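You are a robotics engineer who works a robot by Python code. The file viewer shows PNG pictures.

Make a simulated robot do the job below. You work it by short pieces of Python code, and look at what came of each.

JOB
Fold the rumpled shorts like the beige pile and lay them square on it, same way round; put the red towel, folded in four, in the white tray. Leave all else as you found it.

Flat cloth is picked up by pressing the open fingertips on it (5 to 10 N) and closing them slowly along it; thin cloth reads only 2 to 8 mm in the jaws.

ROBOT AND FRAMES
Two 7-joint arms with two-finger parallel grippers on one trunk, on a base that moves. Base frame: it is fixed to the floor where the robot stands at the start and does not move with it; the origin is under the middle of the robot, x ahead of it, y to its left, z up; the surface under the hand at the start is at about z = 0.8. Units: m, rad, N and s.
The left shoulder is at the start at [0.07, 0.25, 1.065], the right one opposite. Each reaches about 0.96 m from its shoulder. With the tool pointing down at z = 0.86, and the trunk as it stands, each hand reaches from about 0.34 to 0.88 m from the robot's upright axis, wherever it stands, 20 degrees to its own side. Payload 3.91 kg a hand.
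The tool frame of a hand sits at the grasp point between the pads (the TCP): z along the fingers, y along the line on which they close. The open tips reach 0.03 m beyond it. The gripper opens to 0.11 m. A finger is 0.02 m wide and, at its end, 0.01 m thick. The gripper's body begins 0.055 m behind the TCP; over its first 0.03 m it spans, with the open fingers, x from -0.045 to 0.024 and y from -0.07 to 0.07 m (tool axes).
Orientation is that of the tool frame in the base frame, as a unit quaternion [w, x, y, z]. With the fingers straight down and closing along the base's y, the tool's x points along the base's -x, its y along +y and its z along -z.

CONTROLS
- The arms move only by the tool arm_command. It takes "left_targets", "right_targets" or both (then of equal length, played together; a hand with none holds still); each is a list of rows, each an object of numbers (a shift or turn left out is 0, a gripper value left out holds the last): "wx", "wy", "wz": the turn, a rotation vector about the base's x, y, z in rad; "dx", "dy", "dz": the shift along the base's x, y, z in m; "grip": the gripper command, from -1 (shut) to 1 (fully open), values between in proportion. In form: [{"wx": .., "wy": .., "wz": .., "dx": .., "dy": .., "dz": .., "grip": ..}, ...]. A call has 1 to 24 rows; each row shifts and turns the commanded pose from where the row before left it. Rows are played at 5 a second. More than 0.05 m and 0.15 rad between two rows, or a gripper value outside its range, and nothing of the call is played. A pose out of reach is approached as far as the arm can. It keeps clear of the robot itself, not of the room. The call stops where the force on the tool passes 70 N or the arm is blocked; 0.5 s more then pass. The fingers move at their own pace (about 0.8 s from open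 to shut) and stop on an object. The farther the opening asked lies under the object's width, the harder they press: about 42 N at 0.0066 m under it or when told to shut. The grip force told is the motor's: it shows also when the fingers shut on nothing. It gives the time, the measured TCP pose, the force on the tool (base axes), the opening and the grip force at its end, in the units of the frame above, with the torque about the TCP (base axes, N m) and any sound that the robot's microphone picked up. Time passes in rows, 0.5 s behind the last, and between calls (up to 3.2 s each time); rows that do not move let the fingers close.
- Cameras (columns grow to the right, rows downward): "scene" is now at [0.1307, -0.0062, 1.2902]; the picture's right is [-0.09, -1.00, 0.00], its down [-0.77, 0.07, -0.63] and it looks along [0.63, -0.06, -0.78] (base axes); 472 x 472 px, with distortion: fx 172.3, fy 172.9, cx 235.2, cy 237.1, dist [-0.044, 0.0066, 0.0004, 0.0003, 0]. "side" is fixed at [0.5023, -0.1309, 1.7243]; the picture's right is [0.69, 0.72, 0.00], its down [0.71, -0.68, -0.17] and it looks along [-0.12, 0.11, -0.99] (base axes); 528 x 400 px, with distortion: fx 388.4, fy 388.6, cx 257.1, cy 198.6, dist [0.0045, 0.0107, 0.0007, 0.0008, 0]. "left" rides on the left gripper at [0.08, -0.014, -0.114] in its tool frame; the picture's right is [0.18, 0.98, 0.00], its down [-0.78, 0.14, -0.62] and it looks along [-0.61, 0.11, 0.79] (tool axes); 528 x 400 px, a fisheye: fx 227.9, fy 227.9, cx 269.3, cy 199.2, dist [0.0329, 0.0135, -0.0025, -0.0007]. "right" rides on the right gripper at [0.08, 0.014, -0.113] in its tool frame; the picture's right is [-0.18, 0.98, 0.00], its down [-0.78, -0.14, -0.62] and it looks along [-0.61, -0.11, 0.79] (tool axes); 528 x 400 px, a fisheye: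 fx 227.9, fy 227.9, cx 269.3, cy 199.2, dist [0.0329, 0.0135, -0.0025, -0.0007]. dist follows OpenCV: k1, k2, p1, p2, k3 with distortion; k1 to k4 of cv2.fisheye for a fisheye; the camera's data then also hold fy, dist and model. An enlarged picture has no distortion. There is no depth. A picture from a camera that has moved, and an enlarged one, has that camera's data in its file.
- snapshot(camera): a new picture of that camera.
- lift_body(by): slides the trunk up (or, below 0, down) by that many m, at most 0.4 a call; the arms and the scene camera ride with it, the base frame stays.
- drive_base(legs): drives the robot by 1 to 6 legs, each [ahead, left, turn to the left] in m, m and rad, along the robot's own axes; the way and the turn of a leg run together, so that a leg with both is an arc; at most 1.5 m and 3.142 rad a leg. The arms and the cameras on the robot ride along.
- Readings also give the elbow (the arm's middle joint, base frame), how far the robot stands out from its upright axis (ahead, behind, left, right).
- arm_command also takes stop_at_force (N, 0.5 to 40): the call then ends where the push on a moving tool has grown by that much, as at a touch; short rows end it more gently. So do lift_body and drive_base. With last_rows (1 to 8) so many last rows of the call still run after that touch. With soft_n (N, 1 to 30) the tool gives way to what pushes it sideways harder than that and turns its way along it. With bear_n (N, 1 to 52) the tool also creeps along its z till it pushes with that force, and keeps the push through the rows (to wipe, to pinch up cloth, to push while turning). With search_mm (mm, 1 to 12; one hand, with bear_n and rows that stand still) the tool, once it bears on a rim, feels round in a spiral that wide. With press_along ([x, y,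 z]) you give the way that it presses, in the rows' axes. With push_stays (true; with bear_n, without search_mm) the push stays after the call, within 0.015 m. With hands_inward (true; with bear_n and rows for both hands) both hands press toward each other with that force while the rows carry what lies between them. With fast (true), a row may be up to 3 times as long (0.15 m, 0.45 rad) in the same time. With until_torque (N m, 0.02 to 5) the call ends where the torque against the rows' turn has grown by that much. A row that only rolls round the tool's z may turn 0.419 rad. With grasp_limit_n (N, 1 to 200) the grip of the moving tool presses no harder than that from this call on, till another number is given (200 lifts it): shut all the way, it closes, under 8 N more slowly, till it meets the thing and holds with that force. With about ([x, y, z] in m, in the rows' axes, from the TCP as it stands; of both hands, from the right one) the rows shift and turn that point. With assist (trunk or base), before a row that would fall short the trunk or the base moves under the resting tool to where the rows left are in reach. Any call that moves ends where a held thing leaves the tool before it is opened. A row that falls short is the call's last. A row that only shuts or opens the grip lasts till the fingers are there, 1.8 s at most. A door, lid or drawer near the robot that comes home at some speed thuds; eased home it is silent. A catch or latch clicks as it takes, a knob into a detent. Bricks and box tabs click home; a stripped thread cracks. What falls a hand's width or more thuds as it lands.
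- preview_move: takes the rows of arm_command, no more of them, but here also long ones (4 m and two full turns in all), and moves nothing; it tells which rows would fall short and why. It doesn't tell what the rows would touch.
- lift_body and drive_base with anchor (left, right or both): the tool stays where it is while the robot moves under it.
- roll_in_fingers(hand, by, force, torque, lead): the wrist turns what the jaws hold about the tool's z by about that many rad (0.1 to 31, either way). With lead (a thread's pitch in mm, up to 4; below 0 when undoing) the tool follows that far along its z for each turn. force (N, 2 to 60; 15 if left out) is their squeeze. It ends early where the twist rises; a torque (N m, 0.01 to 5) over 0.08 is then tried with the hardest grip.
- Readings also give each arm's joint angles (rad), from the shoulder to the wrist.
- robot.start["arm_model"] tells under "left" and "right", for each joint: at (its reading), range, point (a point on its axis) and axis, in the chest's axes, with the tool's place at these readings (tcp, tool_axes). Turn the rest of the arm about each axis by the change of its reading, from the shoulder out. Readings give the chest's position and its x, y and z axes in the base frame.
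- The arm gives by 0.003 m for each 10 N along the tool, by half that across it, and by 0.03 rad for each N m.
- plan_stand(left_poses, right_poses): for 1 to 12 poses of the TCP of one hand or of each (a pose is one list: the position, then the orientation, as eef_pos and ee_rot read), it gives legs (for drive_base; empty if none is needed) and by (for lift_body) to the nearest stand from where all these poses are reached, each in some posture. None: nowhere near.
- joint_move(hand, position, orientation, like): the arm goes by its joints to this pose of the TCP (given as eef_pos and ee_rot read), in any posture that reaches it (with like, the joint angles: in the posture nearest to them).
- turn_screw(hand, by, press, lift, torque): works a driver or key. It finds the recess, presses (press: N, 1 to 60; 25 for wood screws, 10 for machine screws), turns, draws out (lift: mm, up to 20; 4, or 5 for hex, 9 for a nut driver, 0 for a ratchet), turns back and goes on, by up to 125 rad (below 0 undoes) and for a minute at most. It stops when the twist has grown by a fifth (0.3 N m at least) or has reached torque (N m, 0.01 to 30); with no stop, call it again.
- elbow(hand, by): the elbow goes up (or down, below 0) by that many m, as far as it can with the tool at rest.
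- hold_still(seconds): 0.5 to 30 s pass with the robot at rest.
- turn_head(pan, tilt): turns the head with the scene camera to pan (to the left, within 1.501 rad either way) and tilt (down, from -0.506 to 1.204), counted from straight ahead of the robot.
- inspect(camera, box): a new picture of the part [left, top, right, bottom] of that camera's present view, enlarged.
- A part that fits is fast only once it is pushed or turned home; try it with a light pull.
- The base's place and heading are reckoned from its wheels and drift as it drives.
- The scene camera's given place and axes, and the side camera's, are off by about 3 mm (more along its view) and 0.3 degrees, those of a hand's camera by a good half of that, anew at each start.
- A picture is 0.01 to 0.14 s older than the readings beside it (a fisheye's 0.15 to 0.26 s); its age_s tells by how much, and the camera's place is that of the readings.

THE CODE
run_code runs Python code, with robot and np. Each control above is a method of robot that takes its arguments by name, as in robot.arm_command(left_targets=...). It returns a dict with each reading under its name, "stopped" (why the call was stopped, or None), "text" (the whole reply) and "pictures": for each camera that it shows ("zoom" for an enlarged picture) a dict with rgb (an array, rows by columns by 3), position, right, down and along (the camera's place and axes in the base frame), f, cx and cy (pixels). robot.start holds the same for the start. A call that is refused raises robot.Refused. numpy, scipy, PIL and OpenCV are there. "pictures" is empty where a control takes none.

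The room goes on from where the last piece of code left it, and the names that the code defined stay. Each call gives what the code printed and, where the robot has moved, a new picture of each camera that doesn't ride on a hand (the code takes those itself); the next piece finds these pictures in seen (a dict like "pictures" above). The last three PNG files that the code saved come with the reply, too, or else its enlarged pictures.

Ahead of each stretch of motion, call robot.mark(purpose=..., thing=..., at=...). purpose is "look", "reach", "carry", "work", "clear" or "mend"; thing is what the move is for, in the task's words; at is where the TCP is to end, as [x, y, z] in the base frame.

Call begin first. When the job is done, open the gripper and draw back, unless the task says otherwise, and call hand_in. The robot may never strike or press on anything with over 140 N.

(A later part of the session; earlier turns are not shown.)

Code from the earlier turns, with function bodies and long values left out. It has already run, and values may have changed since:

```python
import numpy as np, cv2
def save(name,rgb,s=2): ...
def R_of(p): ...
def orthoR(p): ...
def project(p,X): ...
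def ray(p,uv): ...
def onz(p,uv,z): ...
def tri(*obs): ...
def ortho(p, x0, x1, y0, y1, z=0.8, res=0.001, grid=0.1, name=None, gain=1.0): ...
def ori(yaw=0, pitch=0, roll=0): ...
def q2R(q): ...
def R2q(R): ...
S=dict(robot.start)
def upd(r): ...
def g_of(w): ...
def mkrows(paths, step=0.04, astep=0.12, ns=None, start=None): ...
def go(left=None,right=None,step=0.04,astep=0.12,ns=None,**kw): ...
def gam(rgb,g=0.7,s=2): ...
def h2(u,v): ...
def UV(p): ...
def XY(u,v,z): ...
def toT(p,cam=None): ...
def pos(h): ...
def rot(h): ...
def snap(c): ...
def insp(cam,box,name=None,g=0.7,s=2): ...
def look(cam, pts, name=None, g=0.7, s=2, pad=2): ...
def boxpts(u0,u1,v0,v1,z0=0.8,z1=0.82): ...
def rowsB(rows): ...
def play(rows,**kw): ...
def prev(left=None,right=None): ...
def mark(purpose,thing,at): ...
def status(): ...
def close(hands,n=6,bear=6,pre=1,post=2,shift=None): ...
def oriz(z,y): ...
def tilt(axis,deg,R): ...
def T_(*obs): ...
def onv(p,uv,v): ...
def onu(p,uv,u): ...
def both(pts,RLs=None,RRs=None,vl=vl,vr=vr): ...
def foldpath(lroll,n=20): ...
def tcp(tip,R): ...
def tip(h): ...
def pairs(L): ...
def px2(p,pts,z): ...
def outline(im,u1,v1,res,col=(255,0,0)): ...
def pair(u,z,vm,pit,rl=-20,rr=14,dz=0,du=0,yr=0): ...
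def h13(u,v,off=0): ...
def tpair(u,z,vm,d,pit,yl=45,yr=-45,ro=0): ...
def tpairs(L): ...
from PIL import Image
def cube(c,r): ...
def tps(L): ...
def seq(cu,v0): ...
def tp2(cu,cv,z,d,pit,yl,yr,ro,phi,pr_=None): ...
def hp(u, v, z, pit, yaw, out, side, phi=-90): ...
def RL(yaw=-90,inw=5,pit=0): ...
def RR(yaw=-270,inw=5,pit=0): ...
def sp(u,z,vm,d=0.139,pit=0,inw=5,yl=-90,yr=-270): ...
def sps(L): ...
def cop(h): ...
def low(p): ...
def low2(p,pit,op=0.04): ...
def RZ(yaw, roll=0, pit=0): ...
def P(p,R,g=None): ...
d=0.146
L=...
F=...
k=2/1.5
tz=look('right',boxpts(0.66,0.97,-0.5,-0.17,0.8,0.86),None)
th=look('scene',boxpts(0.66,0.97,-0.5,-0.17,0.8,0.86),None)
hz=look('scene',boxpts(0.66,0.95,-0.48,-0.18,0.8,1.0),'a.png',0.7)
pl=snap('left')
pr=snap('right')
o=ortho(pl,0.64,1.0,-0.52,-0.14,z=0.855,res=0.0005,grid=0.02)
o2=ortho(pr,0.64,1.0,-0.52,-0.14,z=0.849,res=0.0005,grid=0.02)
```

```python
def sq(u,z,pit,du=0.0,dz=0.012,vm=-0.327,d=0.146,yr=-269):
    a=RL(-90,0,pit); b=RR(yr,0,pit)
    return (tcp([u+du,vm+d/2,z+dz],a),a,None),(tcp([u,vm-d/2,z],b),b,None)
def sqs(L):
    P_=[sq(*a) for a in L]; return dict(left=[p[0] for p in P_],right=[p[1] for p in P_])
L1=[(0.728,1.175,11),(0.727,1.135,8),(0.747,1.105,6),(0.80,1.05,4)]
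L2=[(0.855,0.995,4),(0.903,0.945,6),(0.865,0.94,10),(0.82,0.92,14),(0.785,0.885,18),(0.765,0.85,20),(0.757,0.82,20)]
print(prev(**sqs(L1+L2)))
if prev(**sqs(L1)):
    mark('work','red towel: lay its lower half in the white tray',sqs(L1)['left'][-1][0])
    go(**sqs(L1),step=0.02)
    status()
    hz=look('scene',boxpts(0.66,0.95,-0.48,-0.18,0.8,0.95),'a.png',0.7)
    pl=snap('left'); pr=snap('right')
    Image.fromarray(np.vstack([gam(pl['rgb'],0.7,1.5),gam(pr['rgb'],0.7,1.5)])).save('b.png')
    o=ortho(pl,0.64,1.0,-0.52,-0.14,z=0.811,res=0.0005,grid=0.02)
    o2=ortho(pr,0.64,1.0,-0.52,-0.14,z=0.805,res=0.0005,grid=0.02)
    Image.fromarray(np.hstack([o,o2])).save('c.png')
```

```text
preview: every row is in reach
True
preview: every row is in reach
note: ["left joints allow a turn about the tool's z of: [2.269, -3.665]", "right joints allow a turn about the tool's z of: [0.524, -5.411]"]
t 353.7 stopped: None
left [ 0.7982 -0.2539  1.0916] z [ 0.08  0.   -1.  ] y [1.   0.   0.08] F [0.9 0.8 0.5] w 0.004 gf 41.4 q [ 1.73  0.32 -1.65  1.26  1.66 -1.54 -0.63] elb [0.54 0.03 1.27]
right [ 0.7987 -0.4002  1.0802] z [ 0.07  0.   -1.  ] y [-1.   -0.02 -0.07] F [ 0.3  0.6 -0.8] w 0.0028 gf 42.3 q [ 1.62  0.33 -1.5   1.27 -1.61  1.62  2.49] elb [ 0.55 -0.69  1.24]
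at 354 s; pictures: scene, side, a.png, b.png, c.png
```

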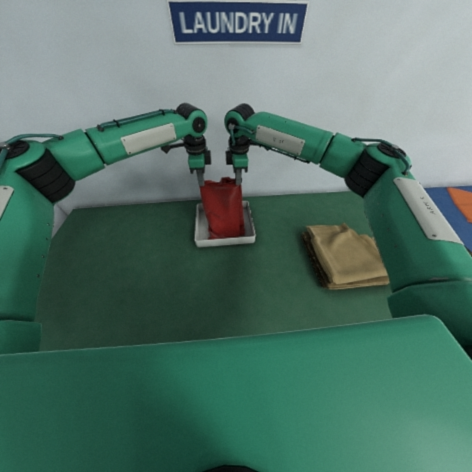

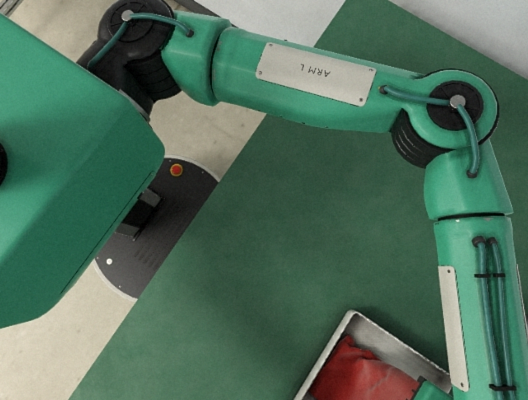

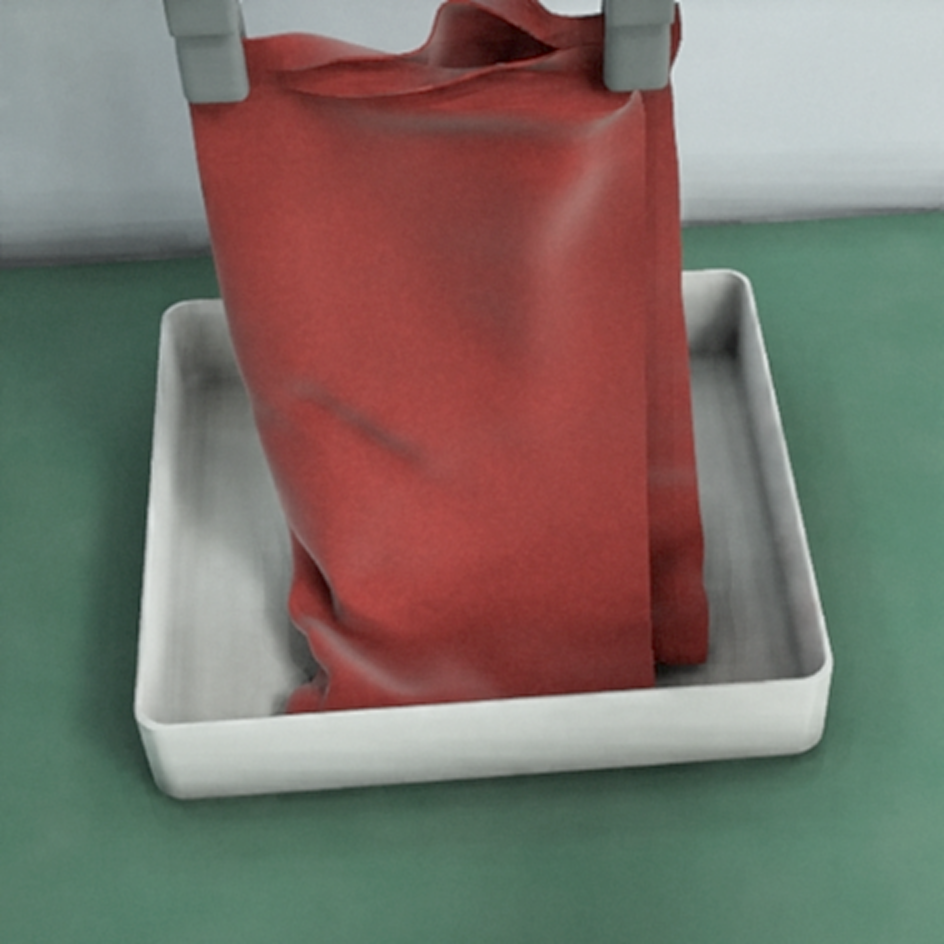

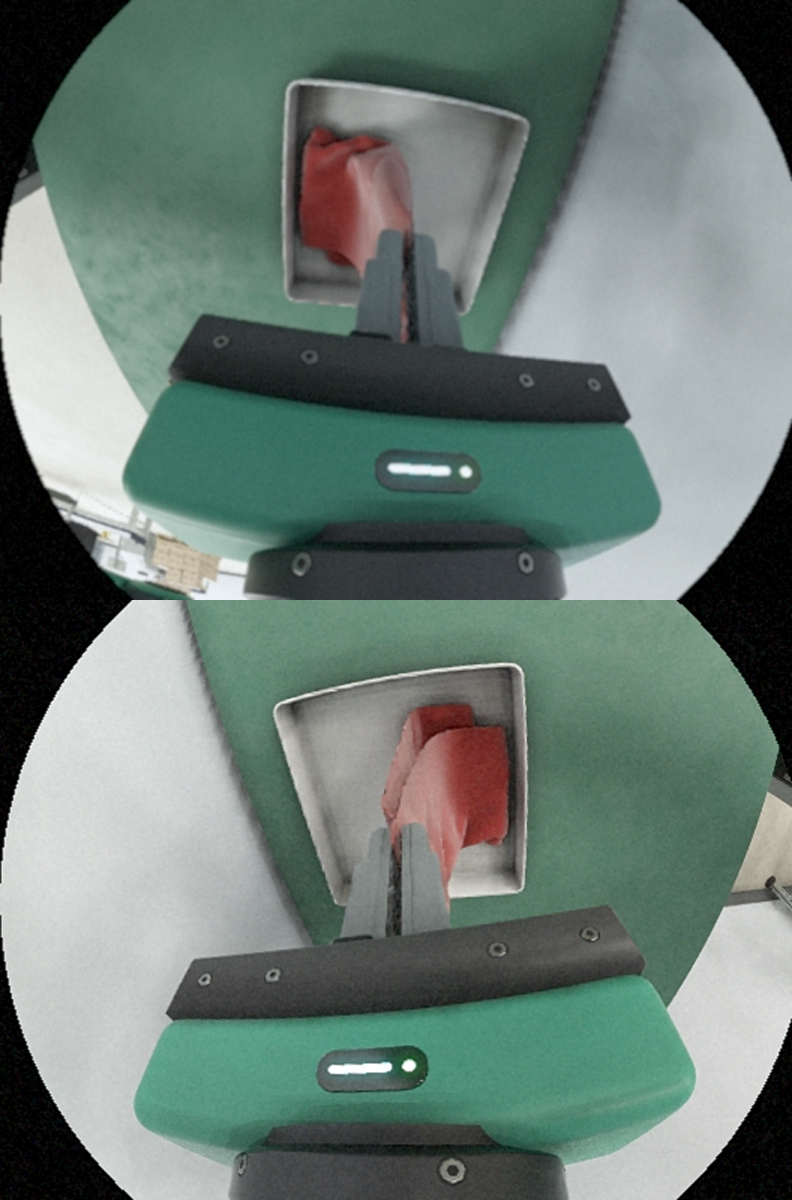

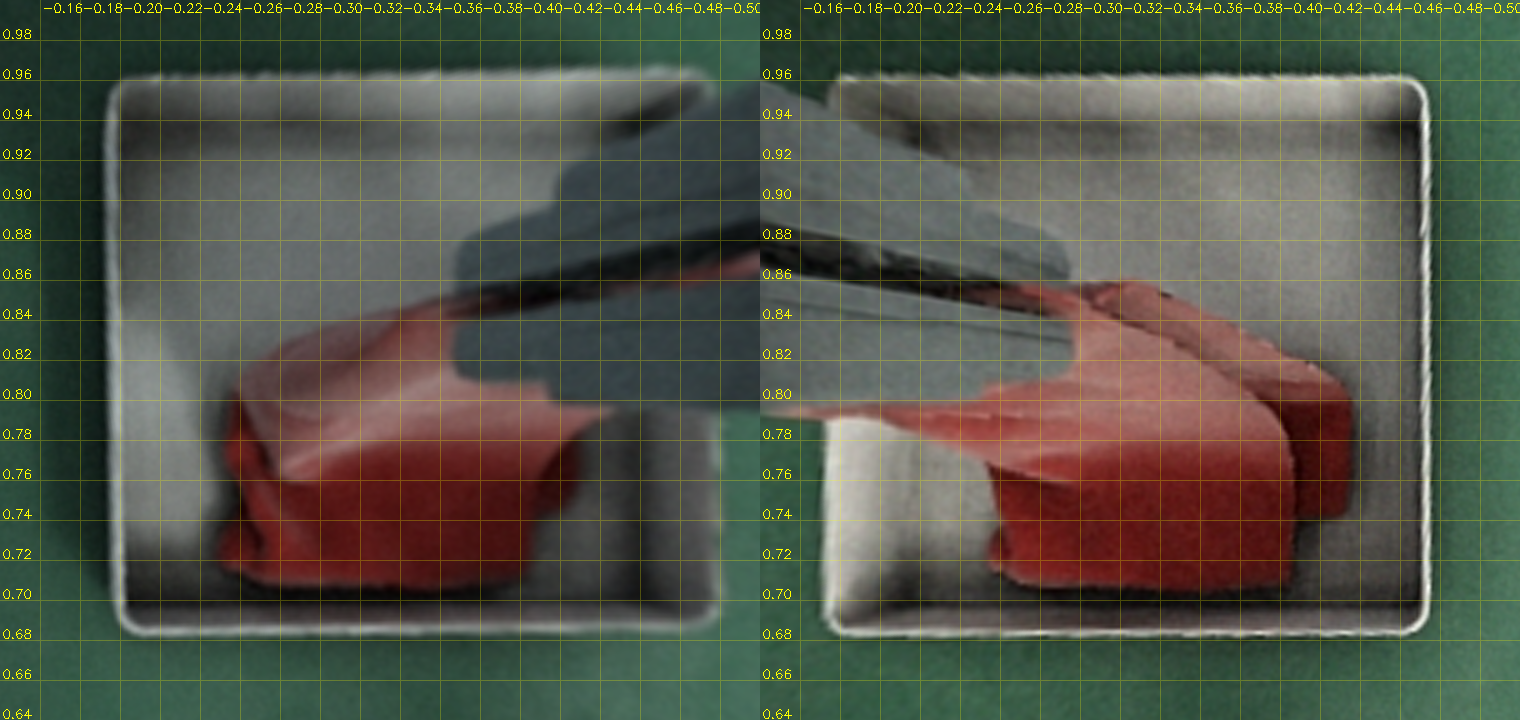

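```python
L2=[(0.862,1.0,4,0.002,0.012),(0.906,0.955,6,0.002,0.012),(0.893,0.945,8,0.0,0.012),(0.862,0.94,10,-0.002,0.011),(0.822,0.918,14,-0.004,0.010)]
if prev(**sqs(L2)):
    mark('work','red towel: second fold, in the white tray',sqs(L2)['left'][-1][0])
    go(**sqs(L2),step=0.02)
    status()
    hz=look('scene',boxpts(0.66,0.95,-0.48,-0.18,0.8,0.93),'a.png',0.7)
    pl=snap('left'); pr=snap('right')
    Image.fromarray(np.vstack([gam(pl['rgb'],0.7,1.5),gam(pr['rgb'],0.7,1.5)])).save('b.png')
    o=ortho(pl,0.64,1.0,-0.52,-0.14,z=0.813,res=0.0005,grid=0.02)
    o2=ortho(pr,0.64,1.0,-0.52,-0.14,z=0.807,res=0.0005,grid=0.02)
    Image.fromarray(gam(np.hstack([o,o2]),0.75,1)).save('c.png')
```

```text
preview: every row is in reach
note: ["left joints allow a turn about the tool's z of: [2.443, -2.793]", "right joints allow a turn about the tool's z of: [0.524, -5.585]"]
t 357.6 stopped: None
left [ 0.8104 -0.2543  0.9573] z [ 0.23 -0.   -0.97] y [0.97 0.   0.23] F [1.  0.8 0.9] w 0.004 gf 42.5 q [ 1.58  0.34 -1.76  1.34  1.41 -1.26 -0.52] elb [0.55 0.04 1.21]
right [ 0.8153 -0.3995  0.9465] z [ 0.24 -0.   -0.97] y [-0.97 -0.02 -0.23] F [ 0.   1.  -0.9] w 0.0028 gf 41.6 q [ 1.47  0.35 -1.62  1.32 -1.85  1.34  2.56] elb [ 0.54 -0.69  1.18]
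at 358 s; pictures: scene, side, a.png, b.png, c.png
```

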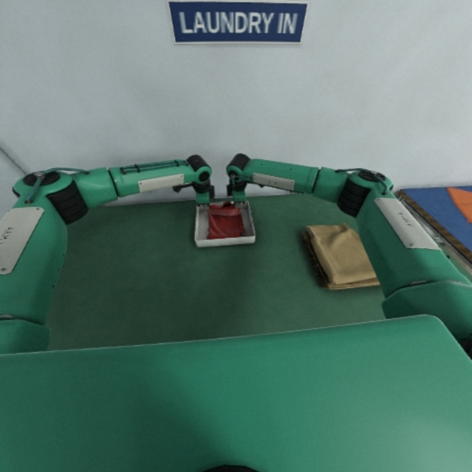

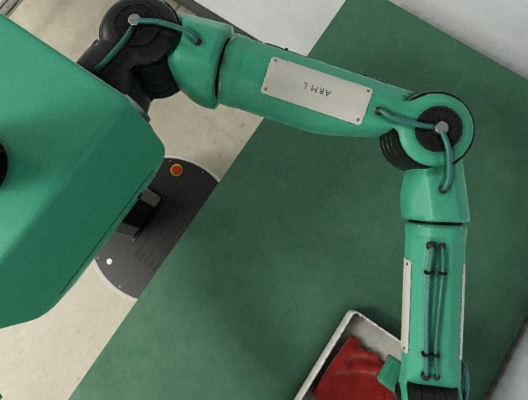

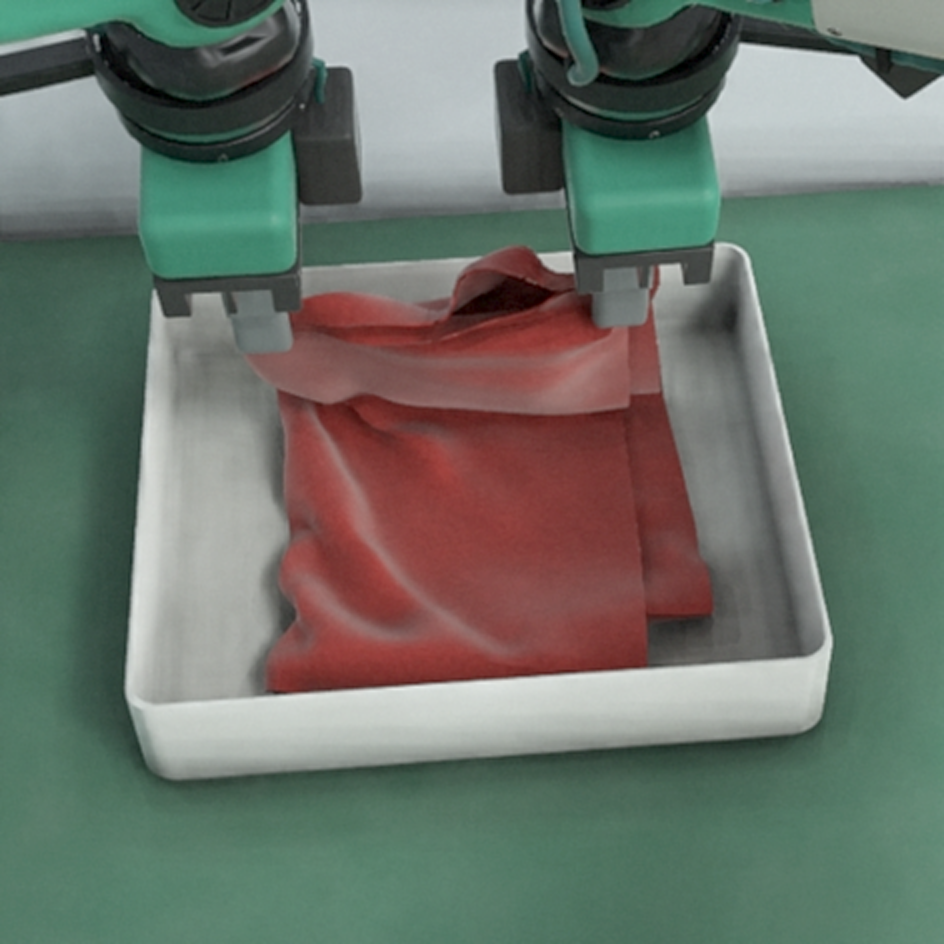

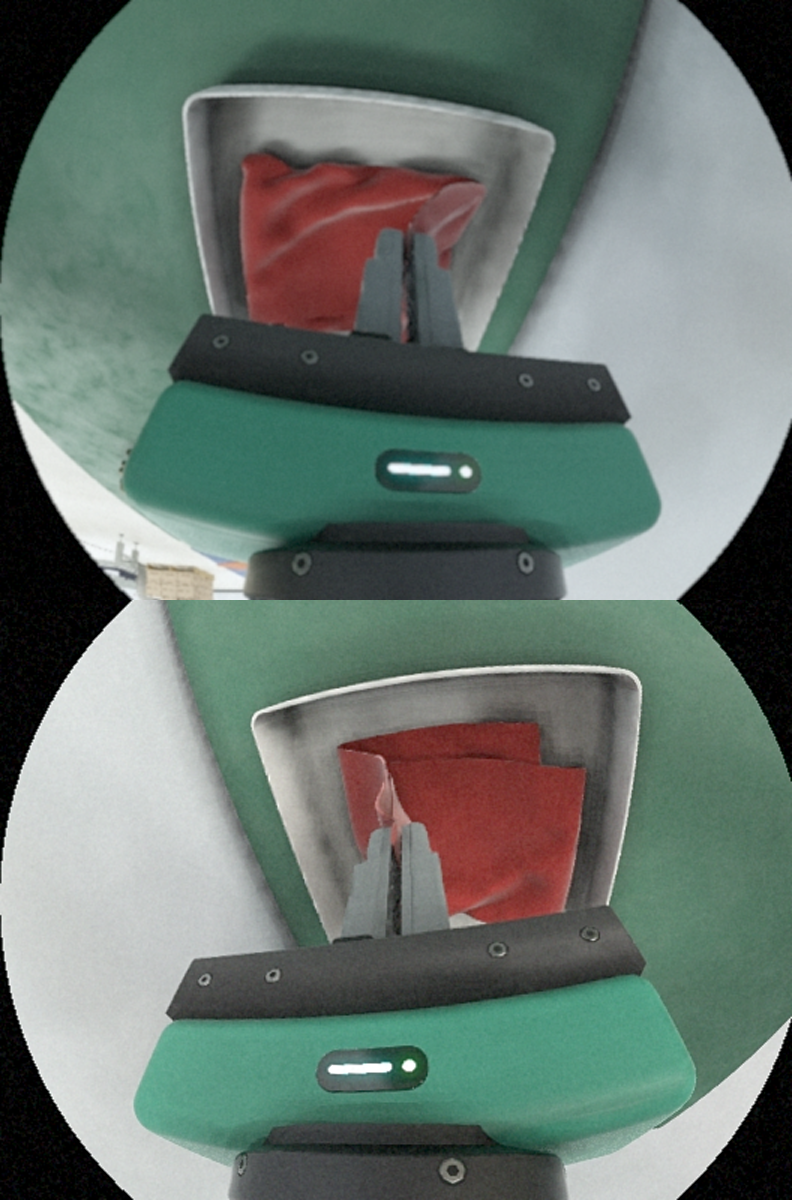

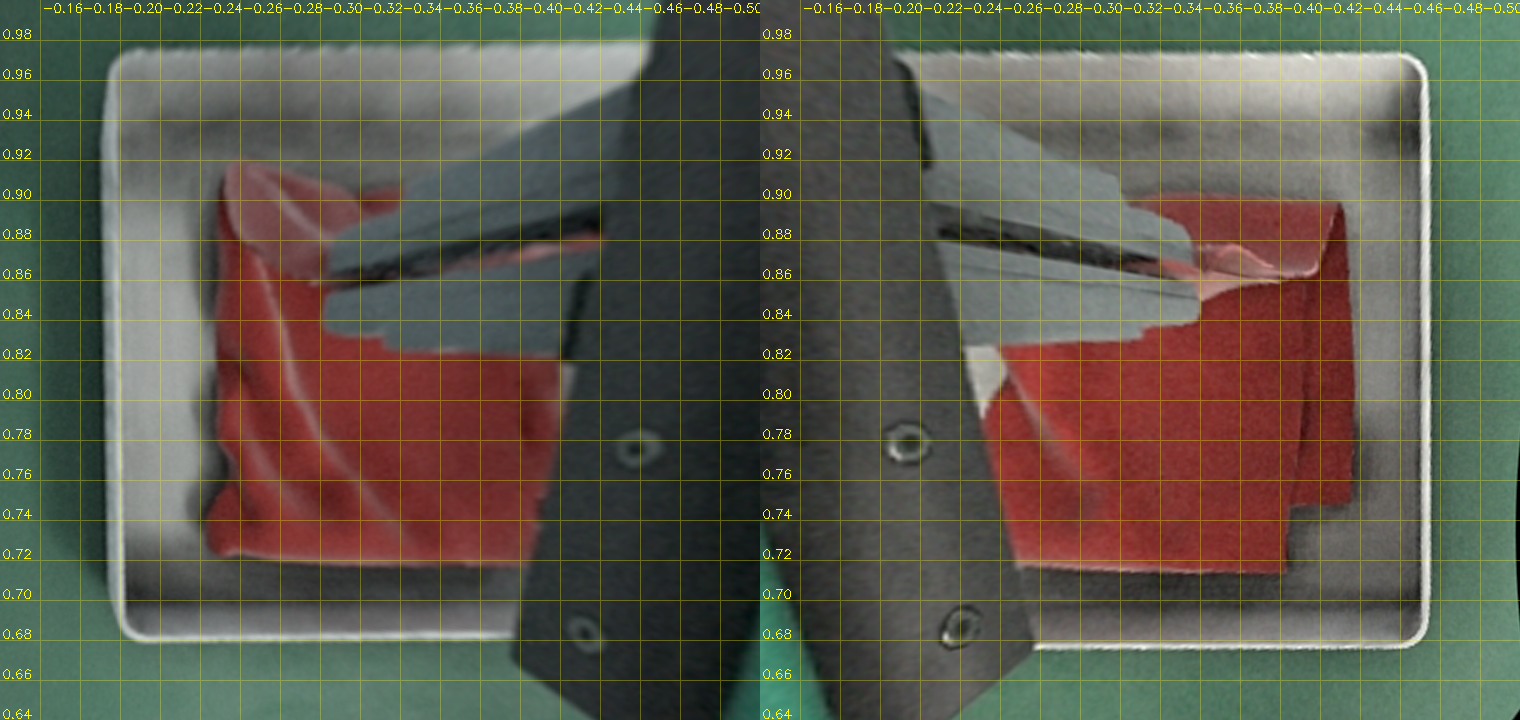

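```python
L3=[(0.788,0.884,16,-0.005,0.009,-0.328),(0.766,0.85,16,-0.006,0.008,-0.33),(0.754,0.826,14,-0.006,0.007,-0.331)]
if prev(**sqs(L3)):
    go(**sqs(L3),step=0.016)
    status()
    hz=look('scene',boxpts(0.66,0.95,-0.48,-0.18,0.8,0.88),'a.png',0.7)
    a=insp('left',[180,30,430,220],'b.png',0.7)
    b=insp('right',[110,30,360,220],'c.png',0.7)
```

```text
preview: every row is in reach
note: ["left joints allow a turn about the tool's z of: [2.618, -4.189]", "right joints allow a turn about the tool's z of: [0.349, -5.76]"]
t 360.1 stopped: None
left [ 0.7411 -0.2581  0.8617] z [ 0.25  0.   -0.97] y [ 0.97 -0.    0.25] F [1.3 0.7 0.8] w 0.004 gf 42.2 q [ 1.46  0.39 -1.86  1.54  1.21 -1.16 -0.3 ] elb [0.54 0.06 1.17]
right [ 0.7467 -0.4043  0.8556] z [ 0.25  0.   -0.97] y [-0.97 -0.02 -0.25] F [ 0.6  0.7 -0.8] w 0.0028 gf 41.9 q [ 1.35  0.43 -1.7   1.52 -2.01  1.24  2.76] elb [ 0.53 -0.72  1.13]
at 360 s; pictures: scene, side, a.png, b.png, c.png
```

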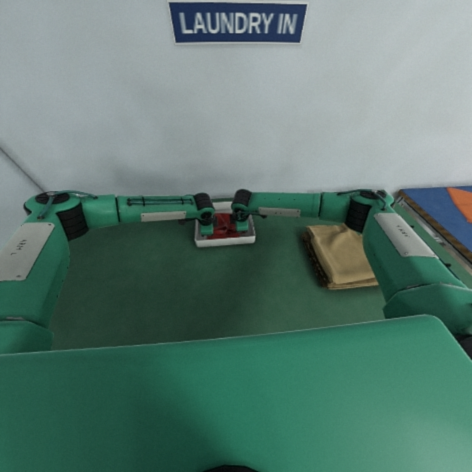

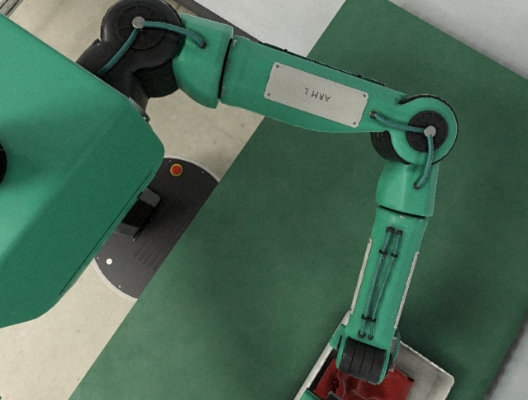

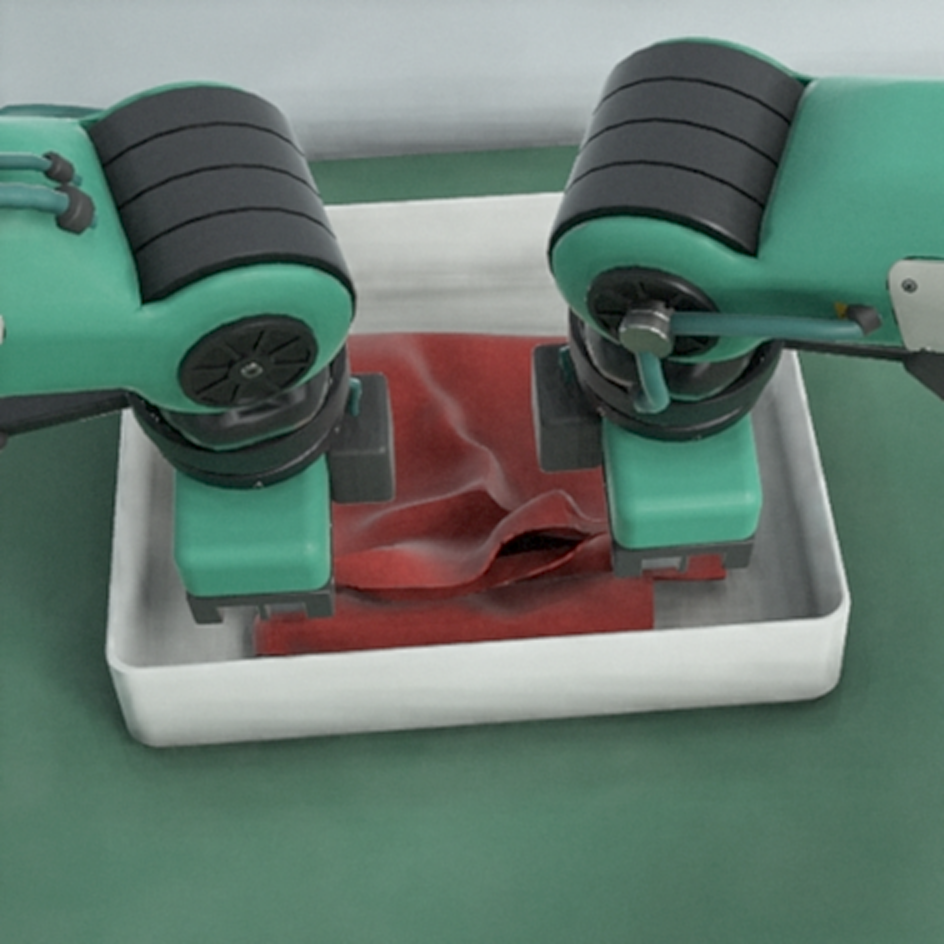

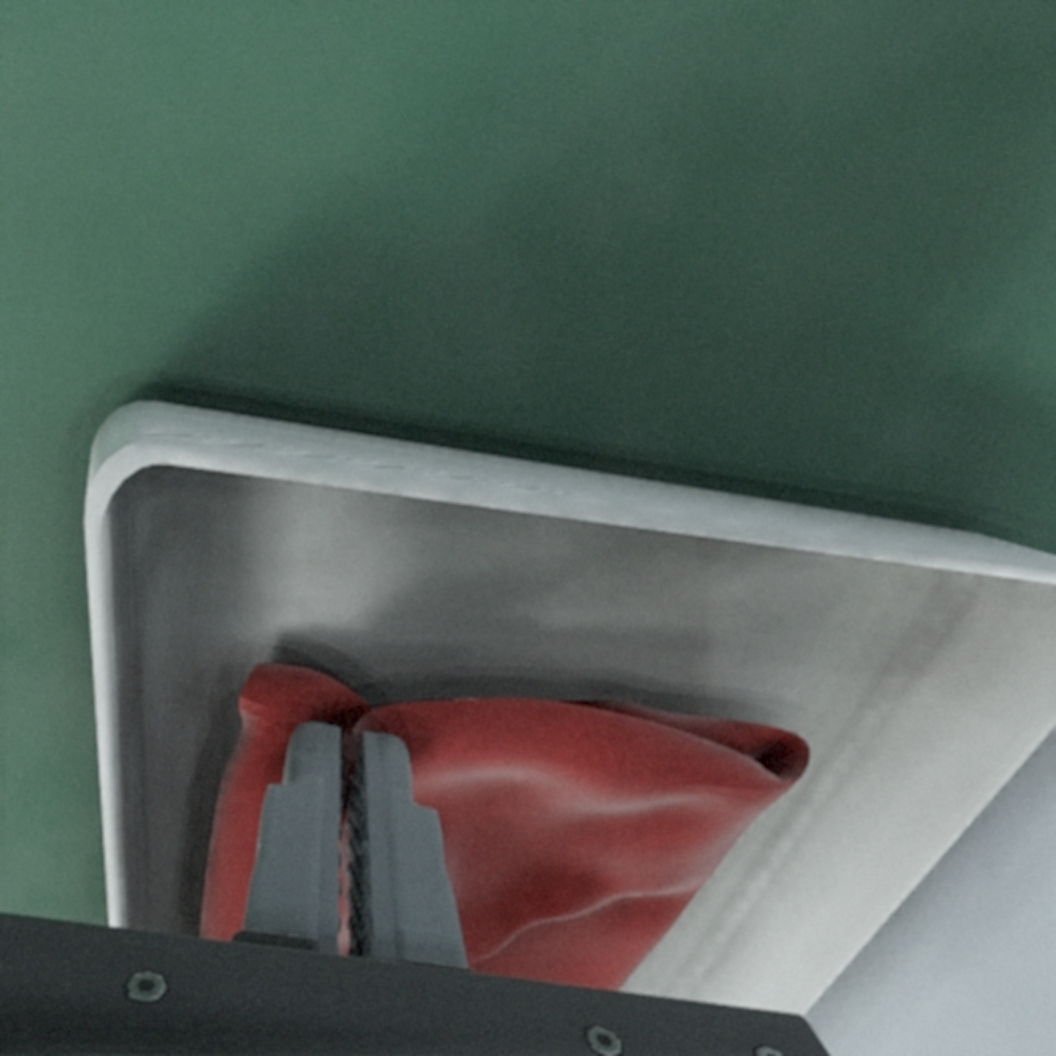

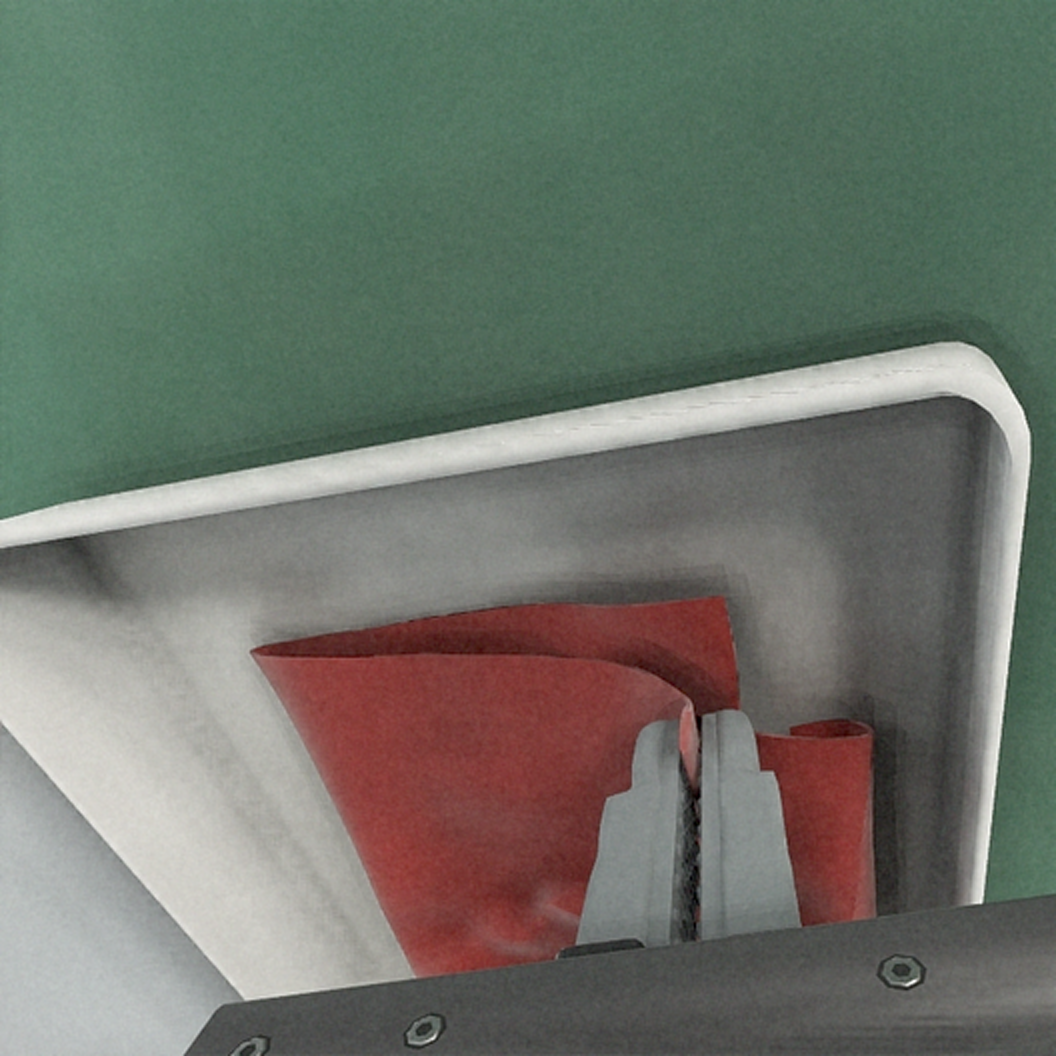

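```python
print(onz(b,[h2(252,650),h2(724,597),h2(870,727),h2(620,662)],0.808).round(3), onz(a,[h2(808,750),h2(242,690)],0.816).round(3))
go(**sqs([(0.747,0.819,8,-0.005,0.007,-0.331)]),step=0.008)
status()
def withg(D,gs): return {h:[(p[0],p[1],g) for p,g in zip(D[h],gs)] for h in D}
D=withg(sqs([(0.745,0.819,6,-0.005,0.007,-0.331),(0.739,0.821,4,-0.004,0.007,-0.331),(0.735,0.845,4,-0.003,0.007,-0.331),(0.728,0.875,5,-0.002,0.007,-0.331)]),[g_of(0.015),g_of(0.02),g_of(0.02),g_of(0.02)])
D['left'].append(P([0.73,-0.22,0.925],RL(-90,0,8)));D['right'].append(P([0.73,-0.43,0.905],RR(-269,0,8)))
if prev(**D):
    mark('clear','red towel: let go in the tray',D['left'][-1][0])
    go(**D,step=0.022,ns=[2,2,2,2,3] if False else None)
    status()
    hz=look('scene',boxpts(0.66,0.95,-0.48,-0.18,0.8,0.88),'a.png',0.7)
    a=look('left',boxpts(0.70,0.93,-0.45,-0.22,0.8,0.82),'b.png',0.7)
    b=look('right',boxpts(0.70,0.93,-0.45,-0.22,0.8,0.82),'c.png',0.7)
```

```text
[[ 0.89  -0.433  0.808]
 [ 0.749 -0.436  0.808]
 [ 0.717 -0.402  0.808]
 [ 0.777 -0.422  0.808]] [[ 0.913 -0.257  0.816]
 [ 0.726 -0.247  0.816]]
note: ["left joints allow a turn about the tool's z of: [2.618, -3.491]", "right joints allow a turn about the tool's z of: [0.349, -5.585]"]
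t 361.1 stopped: None
left [ 0.7373 -0.2583  0.8566] z [ 0.13 -0.   -0.99] y [ 0.99 -0.    0.13] F [1.2 0.8 0.8] w 0.004 gf 41.9 q [ 1.45  0.37 -1.84  1.47  1.36 -1.19 -0.4 ] elb [0.54 0.05 1.17]
right [ 0.7417 -0.4035  0.8488] z [ 0.14  0.   -0.99] y [-0.99 -0.02 -0.14] F [ 0.5  0.9 -1.3] w 0.0028 gf 42.4 q [ 1.34  0.4  -1.69  1.46 -1.9   1.28  2.68] elb [ 0.53 -0.71  1.13]
preview: every row is in reach
note: ["left joints allow a turn about the tool's z of: [2.443, -3.491]", "right joints allow a turn about the tool's z of: [0.349, -5.585]"]
t 363.4 stopped: None
left [ 0.7265 -0.219   0.9548] z [ 0.14 -0.01 -0.99] y [0.99 0.   0.14] F [1.2 0.5 0.8] w 0.0198 gf 0.1 q [ 1.6   0.5  -1.78  1.64  1.45 -1.3  -0.41] elb [0.52 0.1  1.22]
right [ 0.7275 -0.4311  0.9343] z [ 0.14 -0.   -0.99] y [-0.99 -0.02 -0.14] F [ 0.4  1.2 -0.9] w 0.0198 gf 0.0 q [ 1.46  0.51 -1.64  1.62 -1.81  1.4   2.7 ] elb [ 0.52 -0.75  1.17]
at 363 s; pictures: scene, side, a.png, b.png, c.png
```

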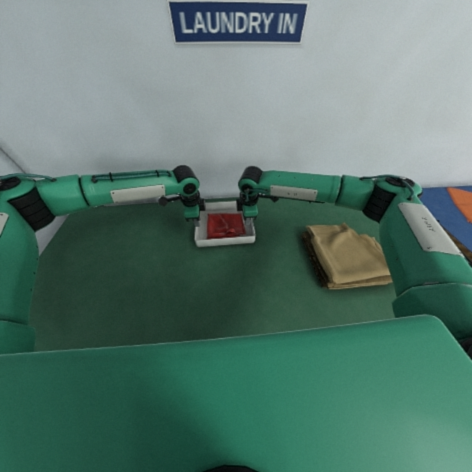

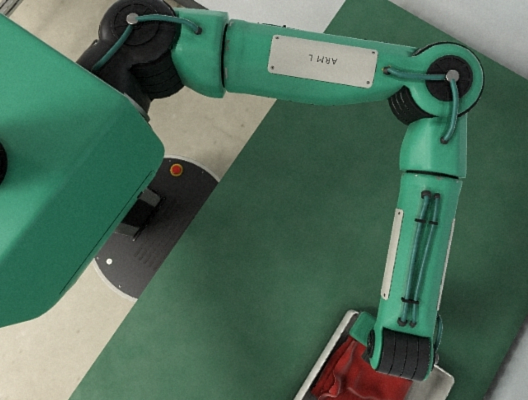

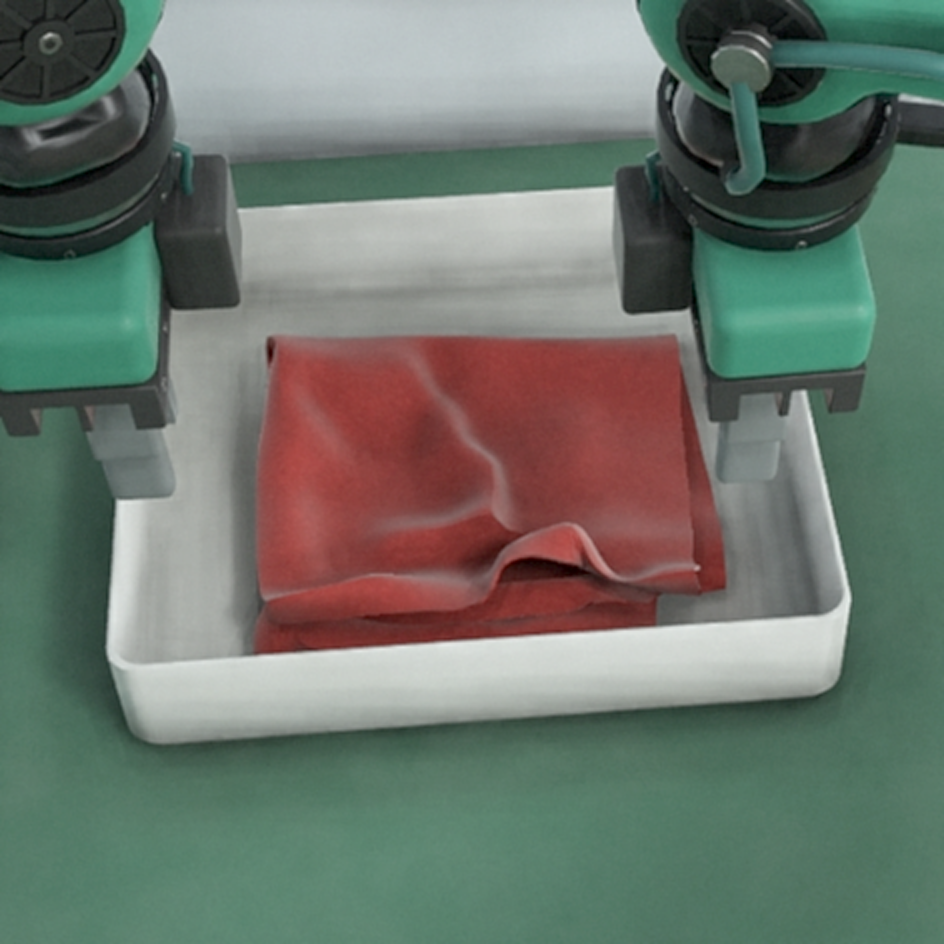

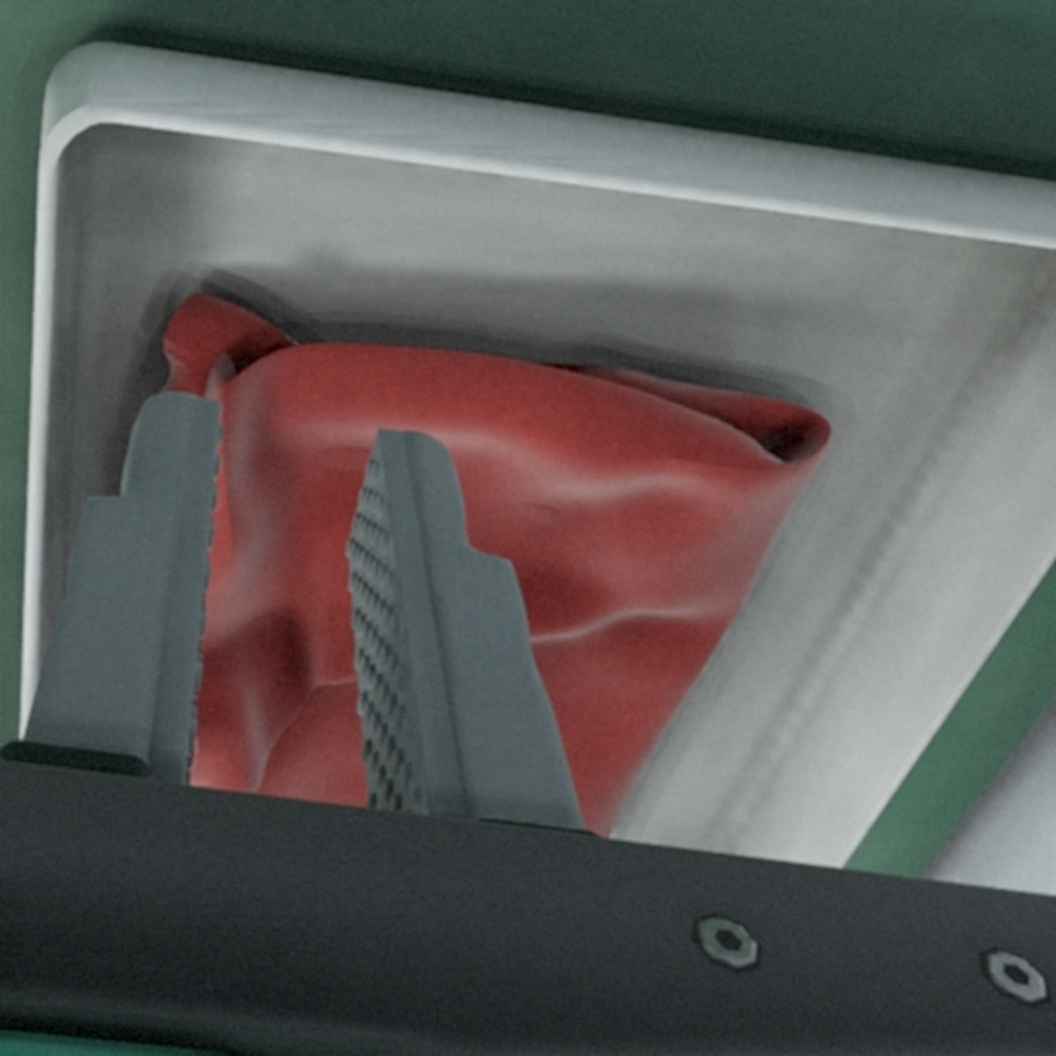

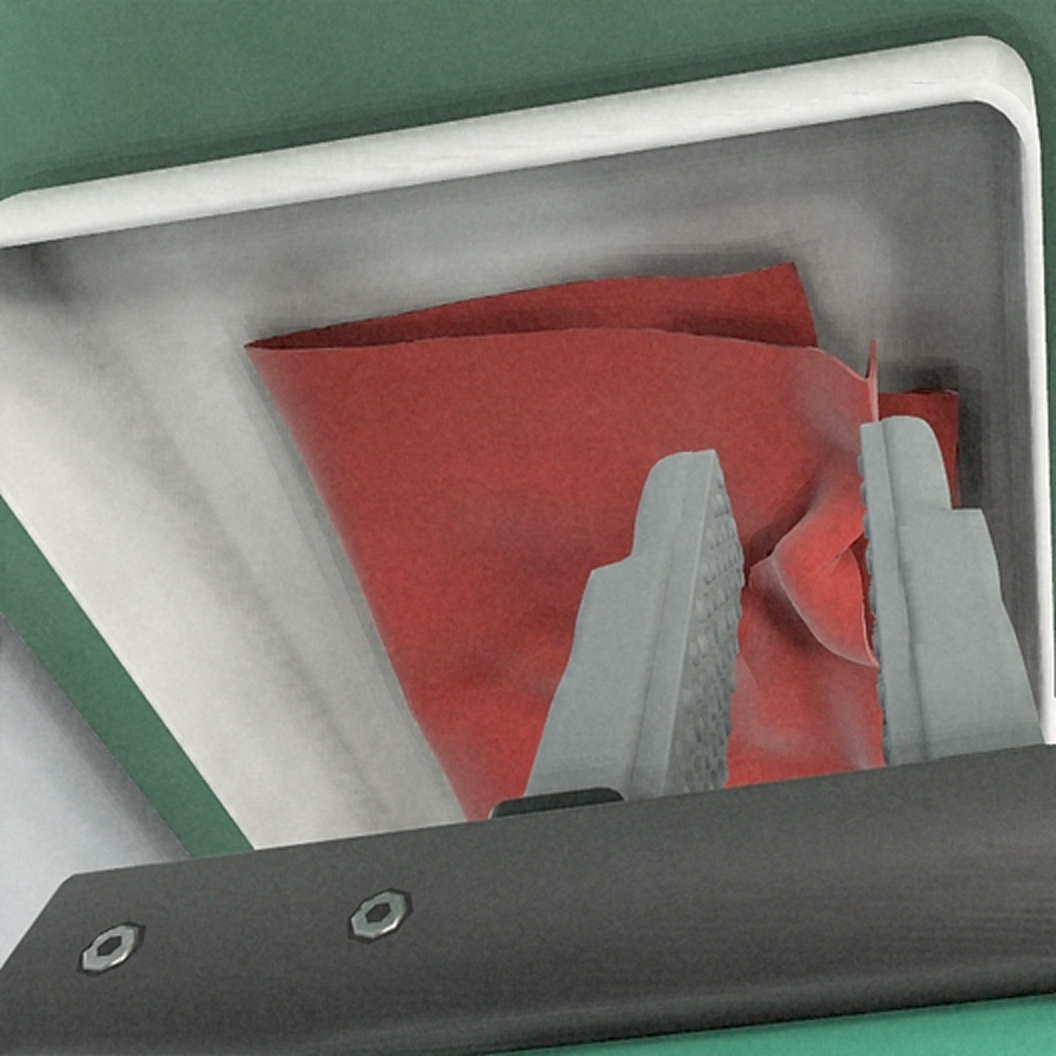

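```python
print('pucker',T_((hz,(560,524)),(b,(775,555))),T_((hz,(500,555)),(b,(868,662))))
print('L2 corner',T_((hz,(698,568)),(b,(873,341))),'base',T_((hz,(697,592)),(b,(870,380))))
print('L1',T_((hz,(725,588)),(b,(794,263))),'fold r',T_((hz,(676,336)),(b,(247,346))))
print('left top',T_((hz,(266,604)),(a,(222,358))),'fold l',T_((hz,(270,337)),(a,(828,430))))
c=look('scene',boxpts(0.70,0.80,-0.44,-0.24,0.81,0.85),'a.png',0.6)
s=look('side',boxpts(0.69,0.92,-0.40,-0.22,0.8,0.85),'b.png',0.6)
d_=insp('right',[225,120,305,200],'c.png',0.6)
```

```text
pucker (array([ 0.7651, -0.3673,  0.8252]), [0.006, 0.006]) (array([ 0.7425, -0.342 ,  0.837 ]), [0.0046, 0.0046])
L2 corner (array([ 0.733 , -0.4201,  0.8305]), [0.008, 0.008]) base (array([ 0.7319, -0.4146,  0.8242]), [0.0016, 0.0016])
L1 (array([ 0.7514, -0.4315,  0.7989]), [0.0046, 0.0046]) fold r (array([ 0.908 , -0.4271,  0.7894]), [0.0025, 0.0025])
left top (array([ 0.7368, -0.249 ,  0.8281]), [0.0021, 0.0021]) fold l (array([ 0.89  , -0.2501,  0.8247]), [0.0008, 0.0008])
at 363 s; pictures: a.png, b.png, c.png
```

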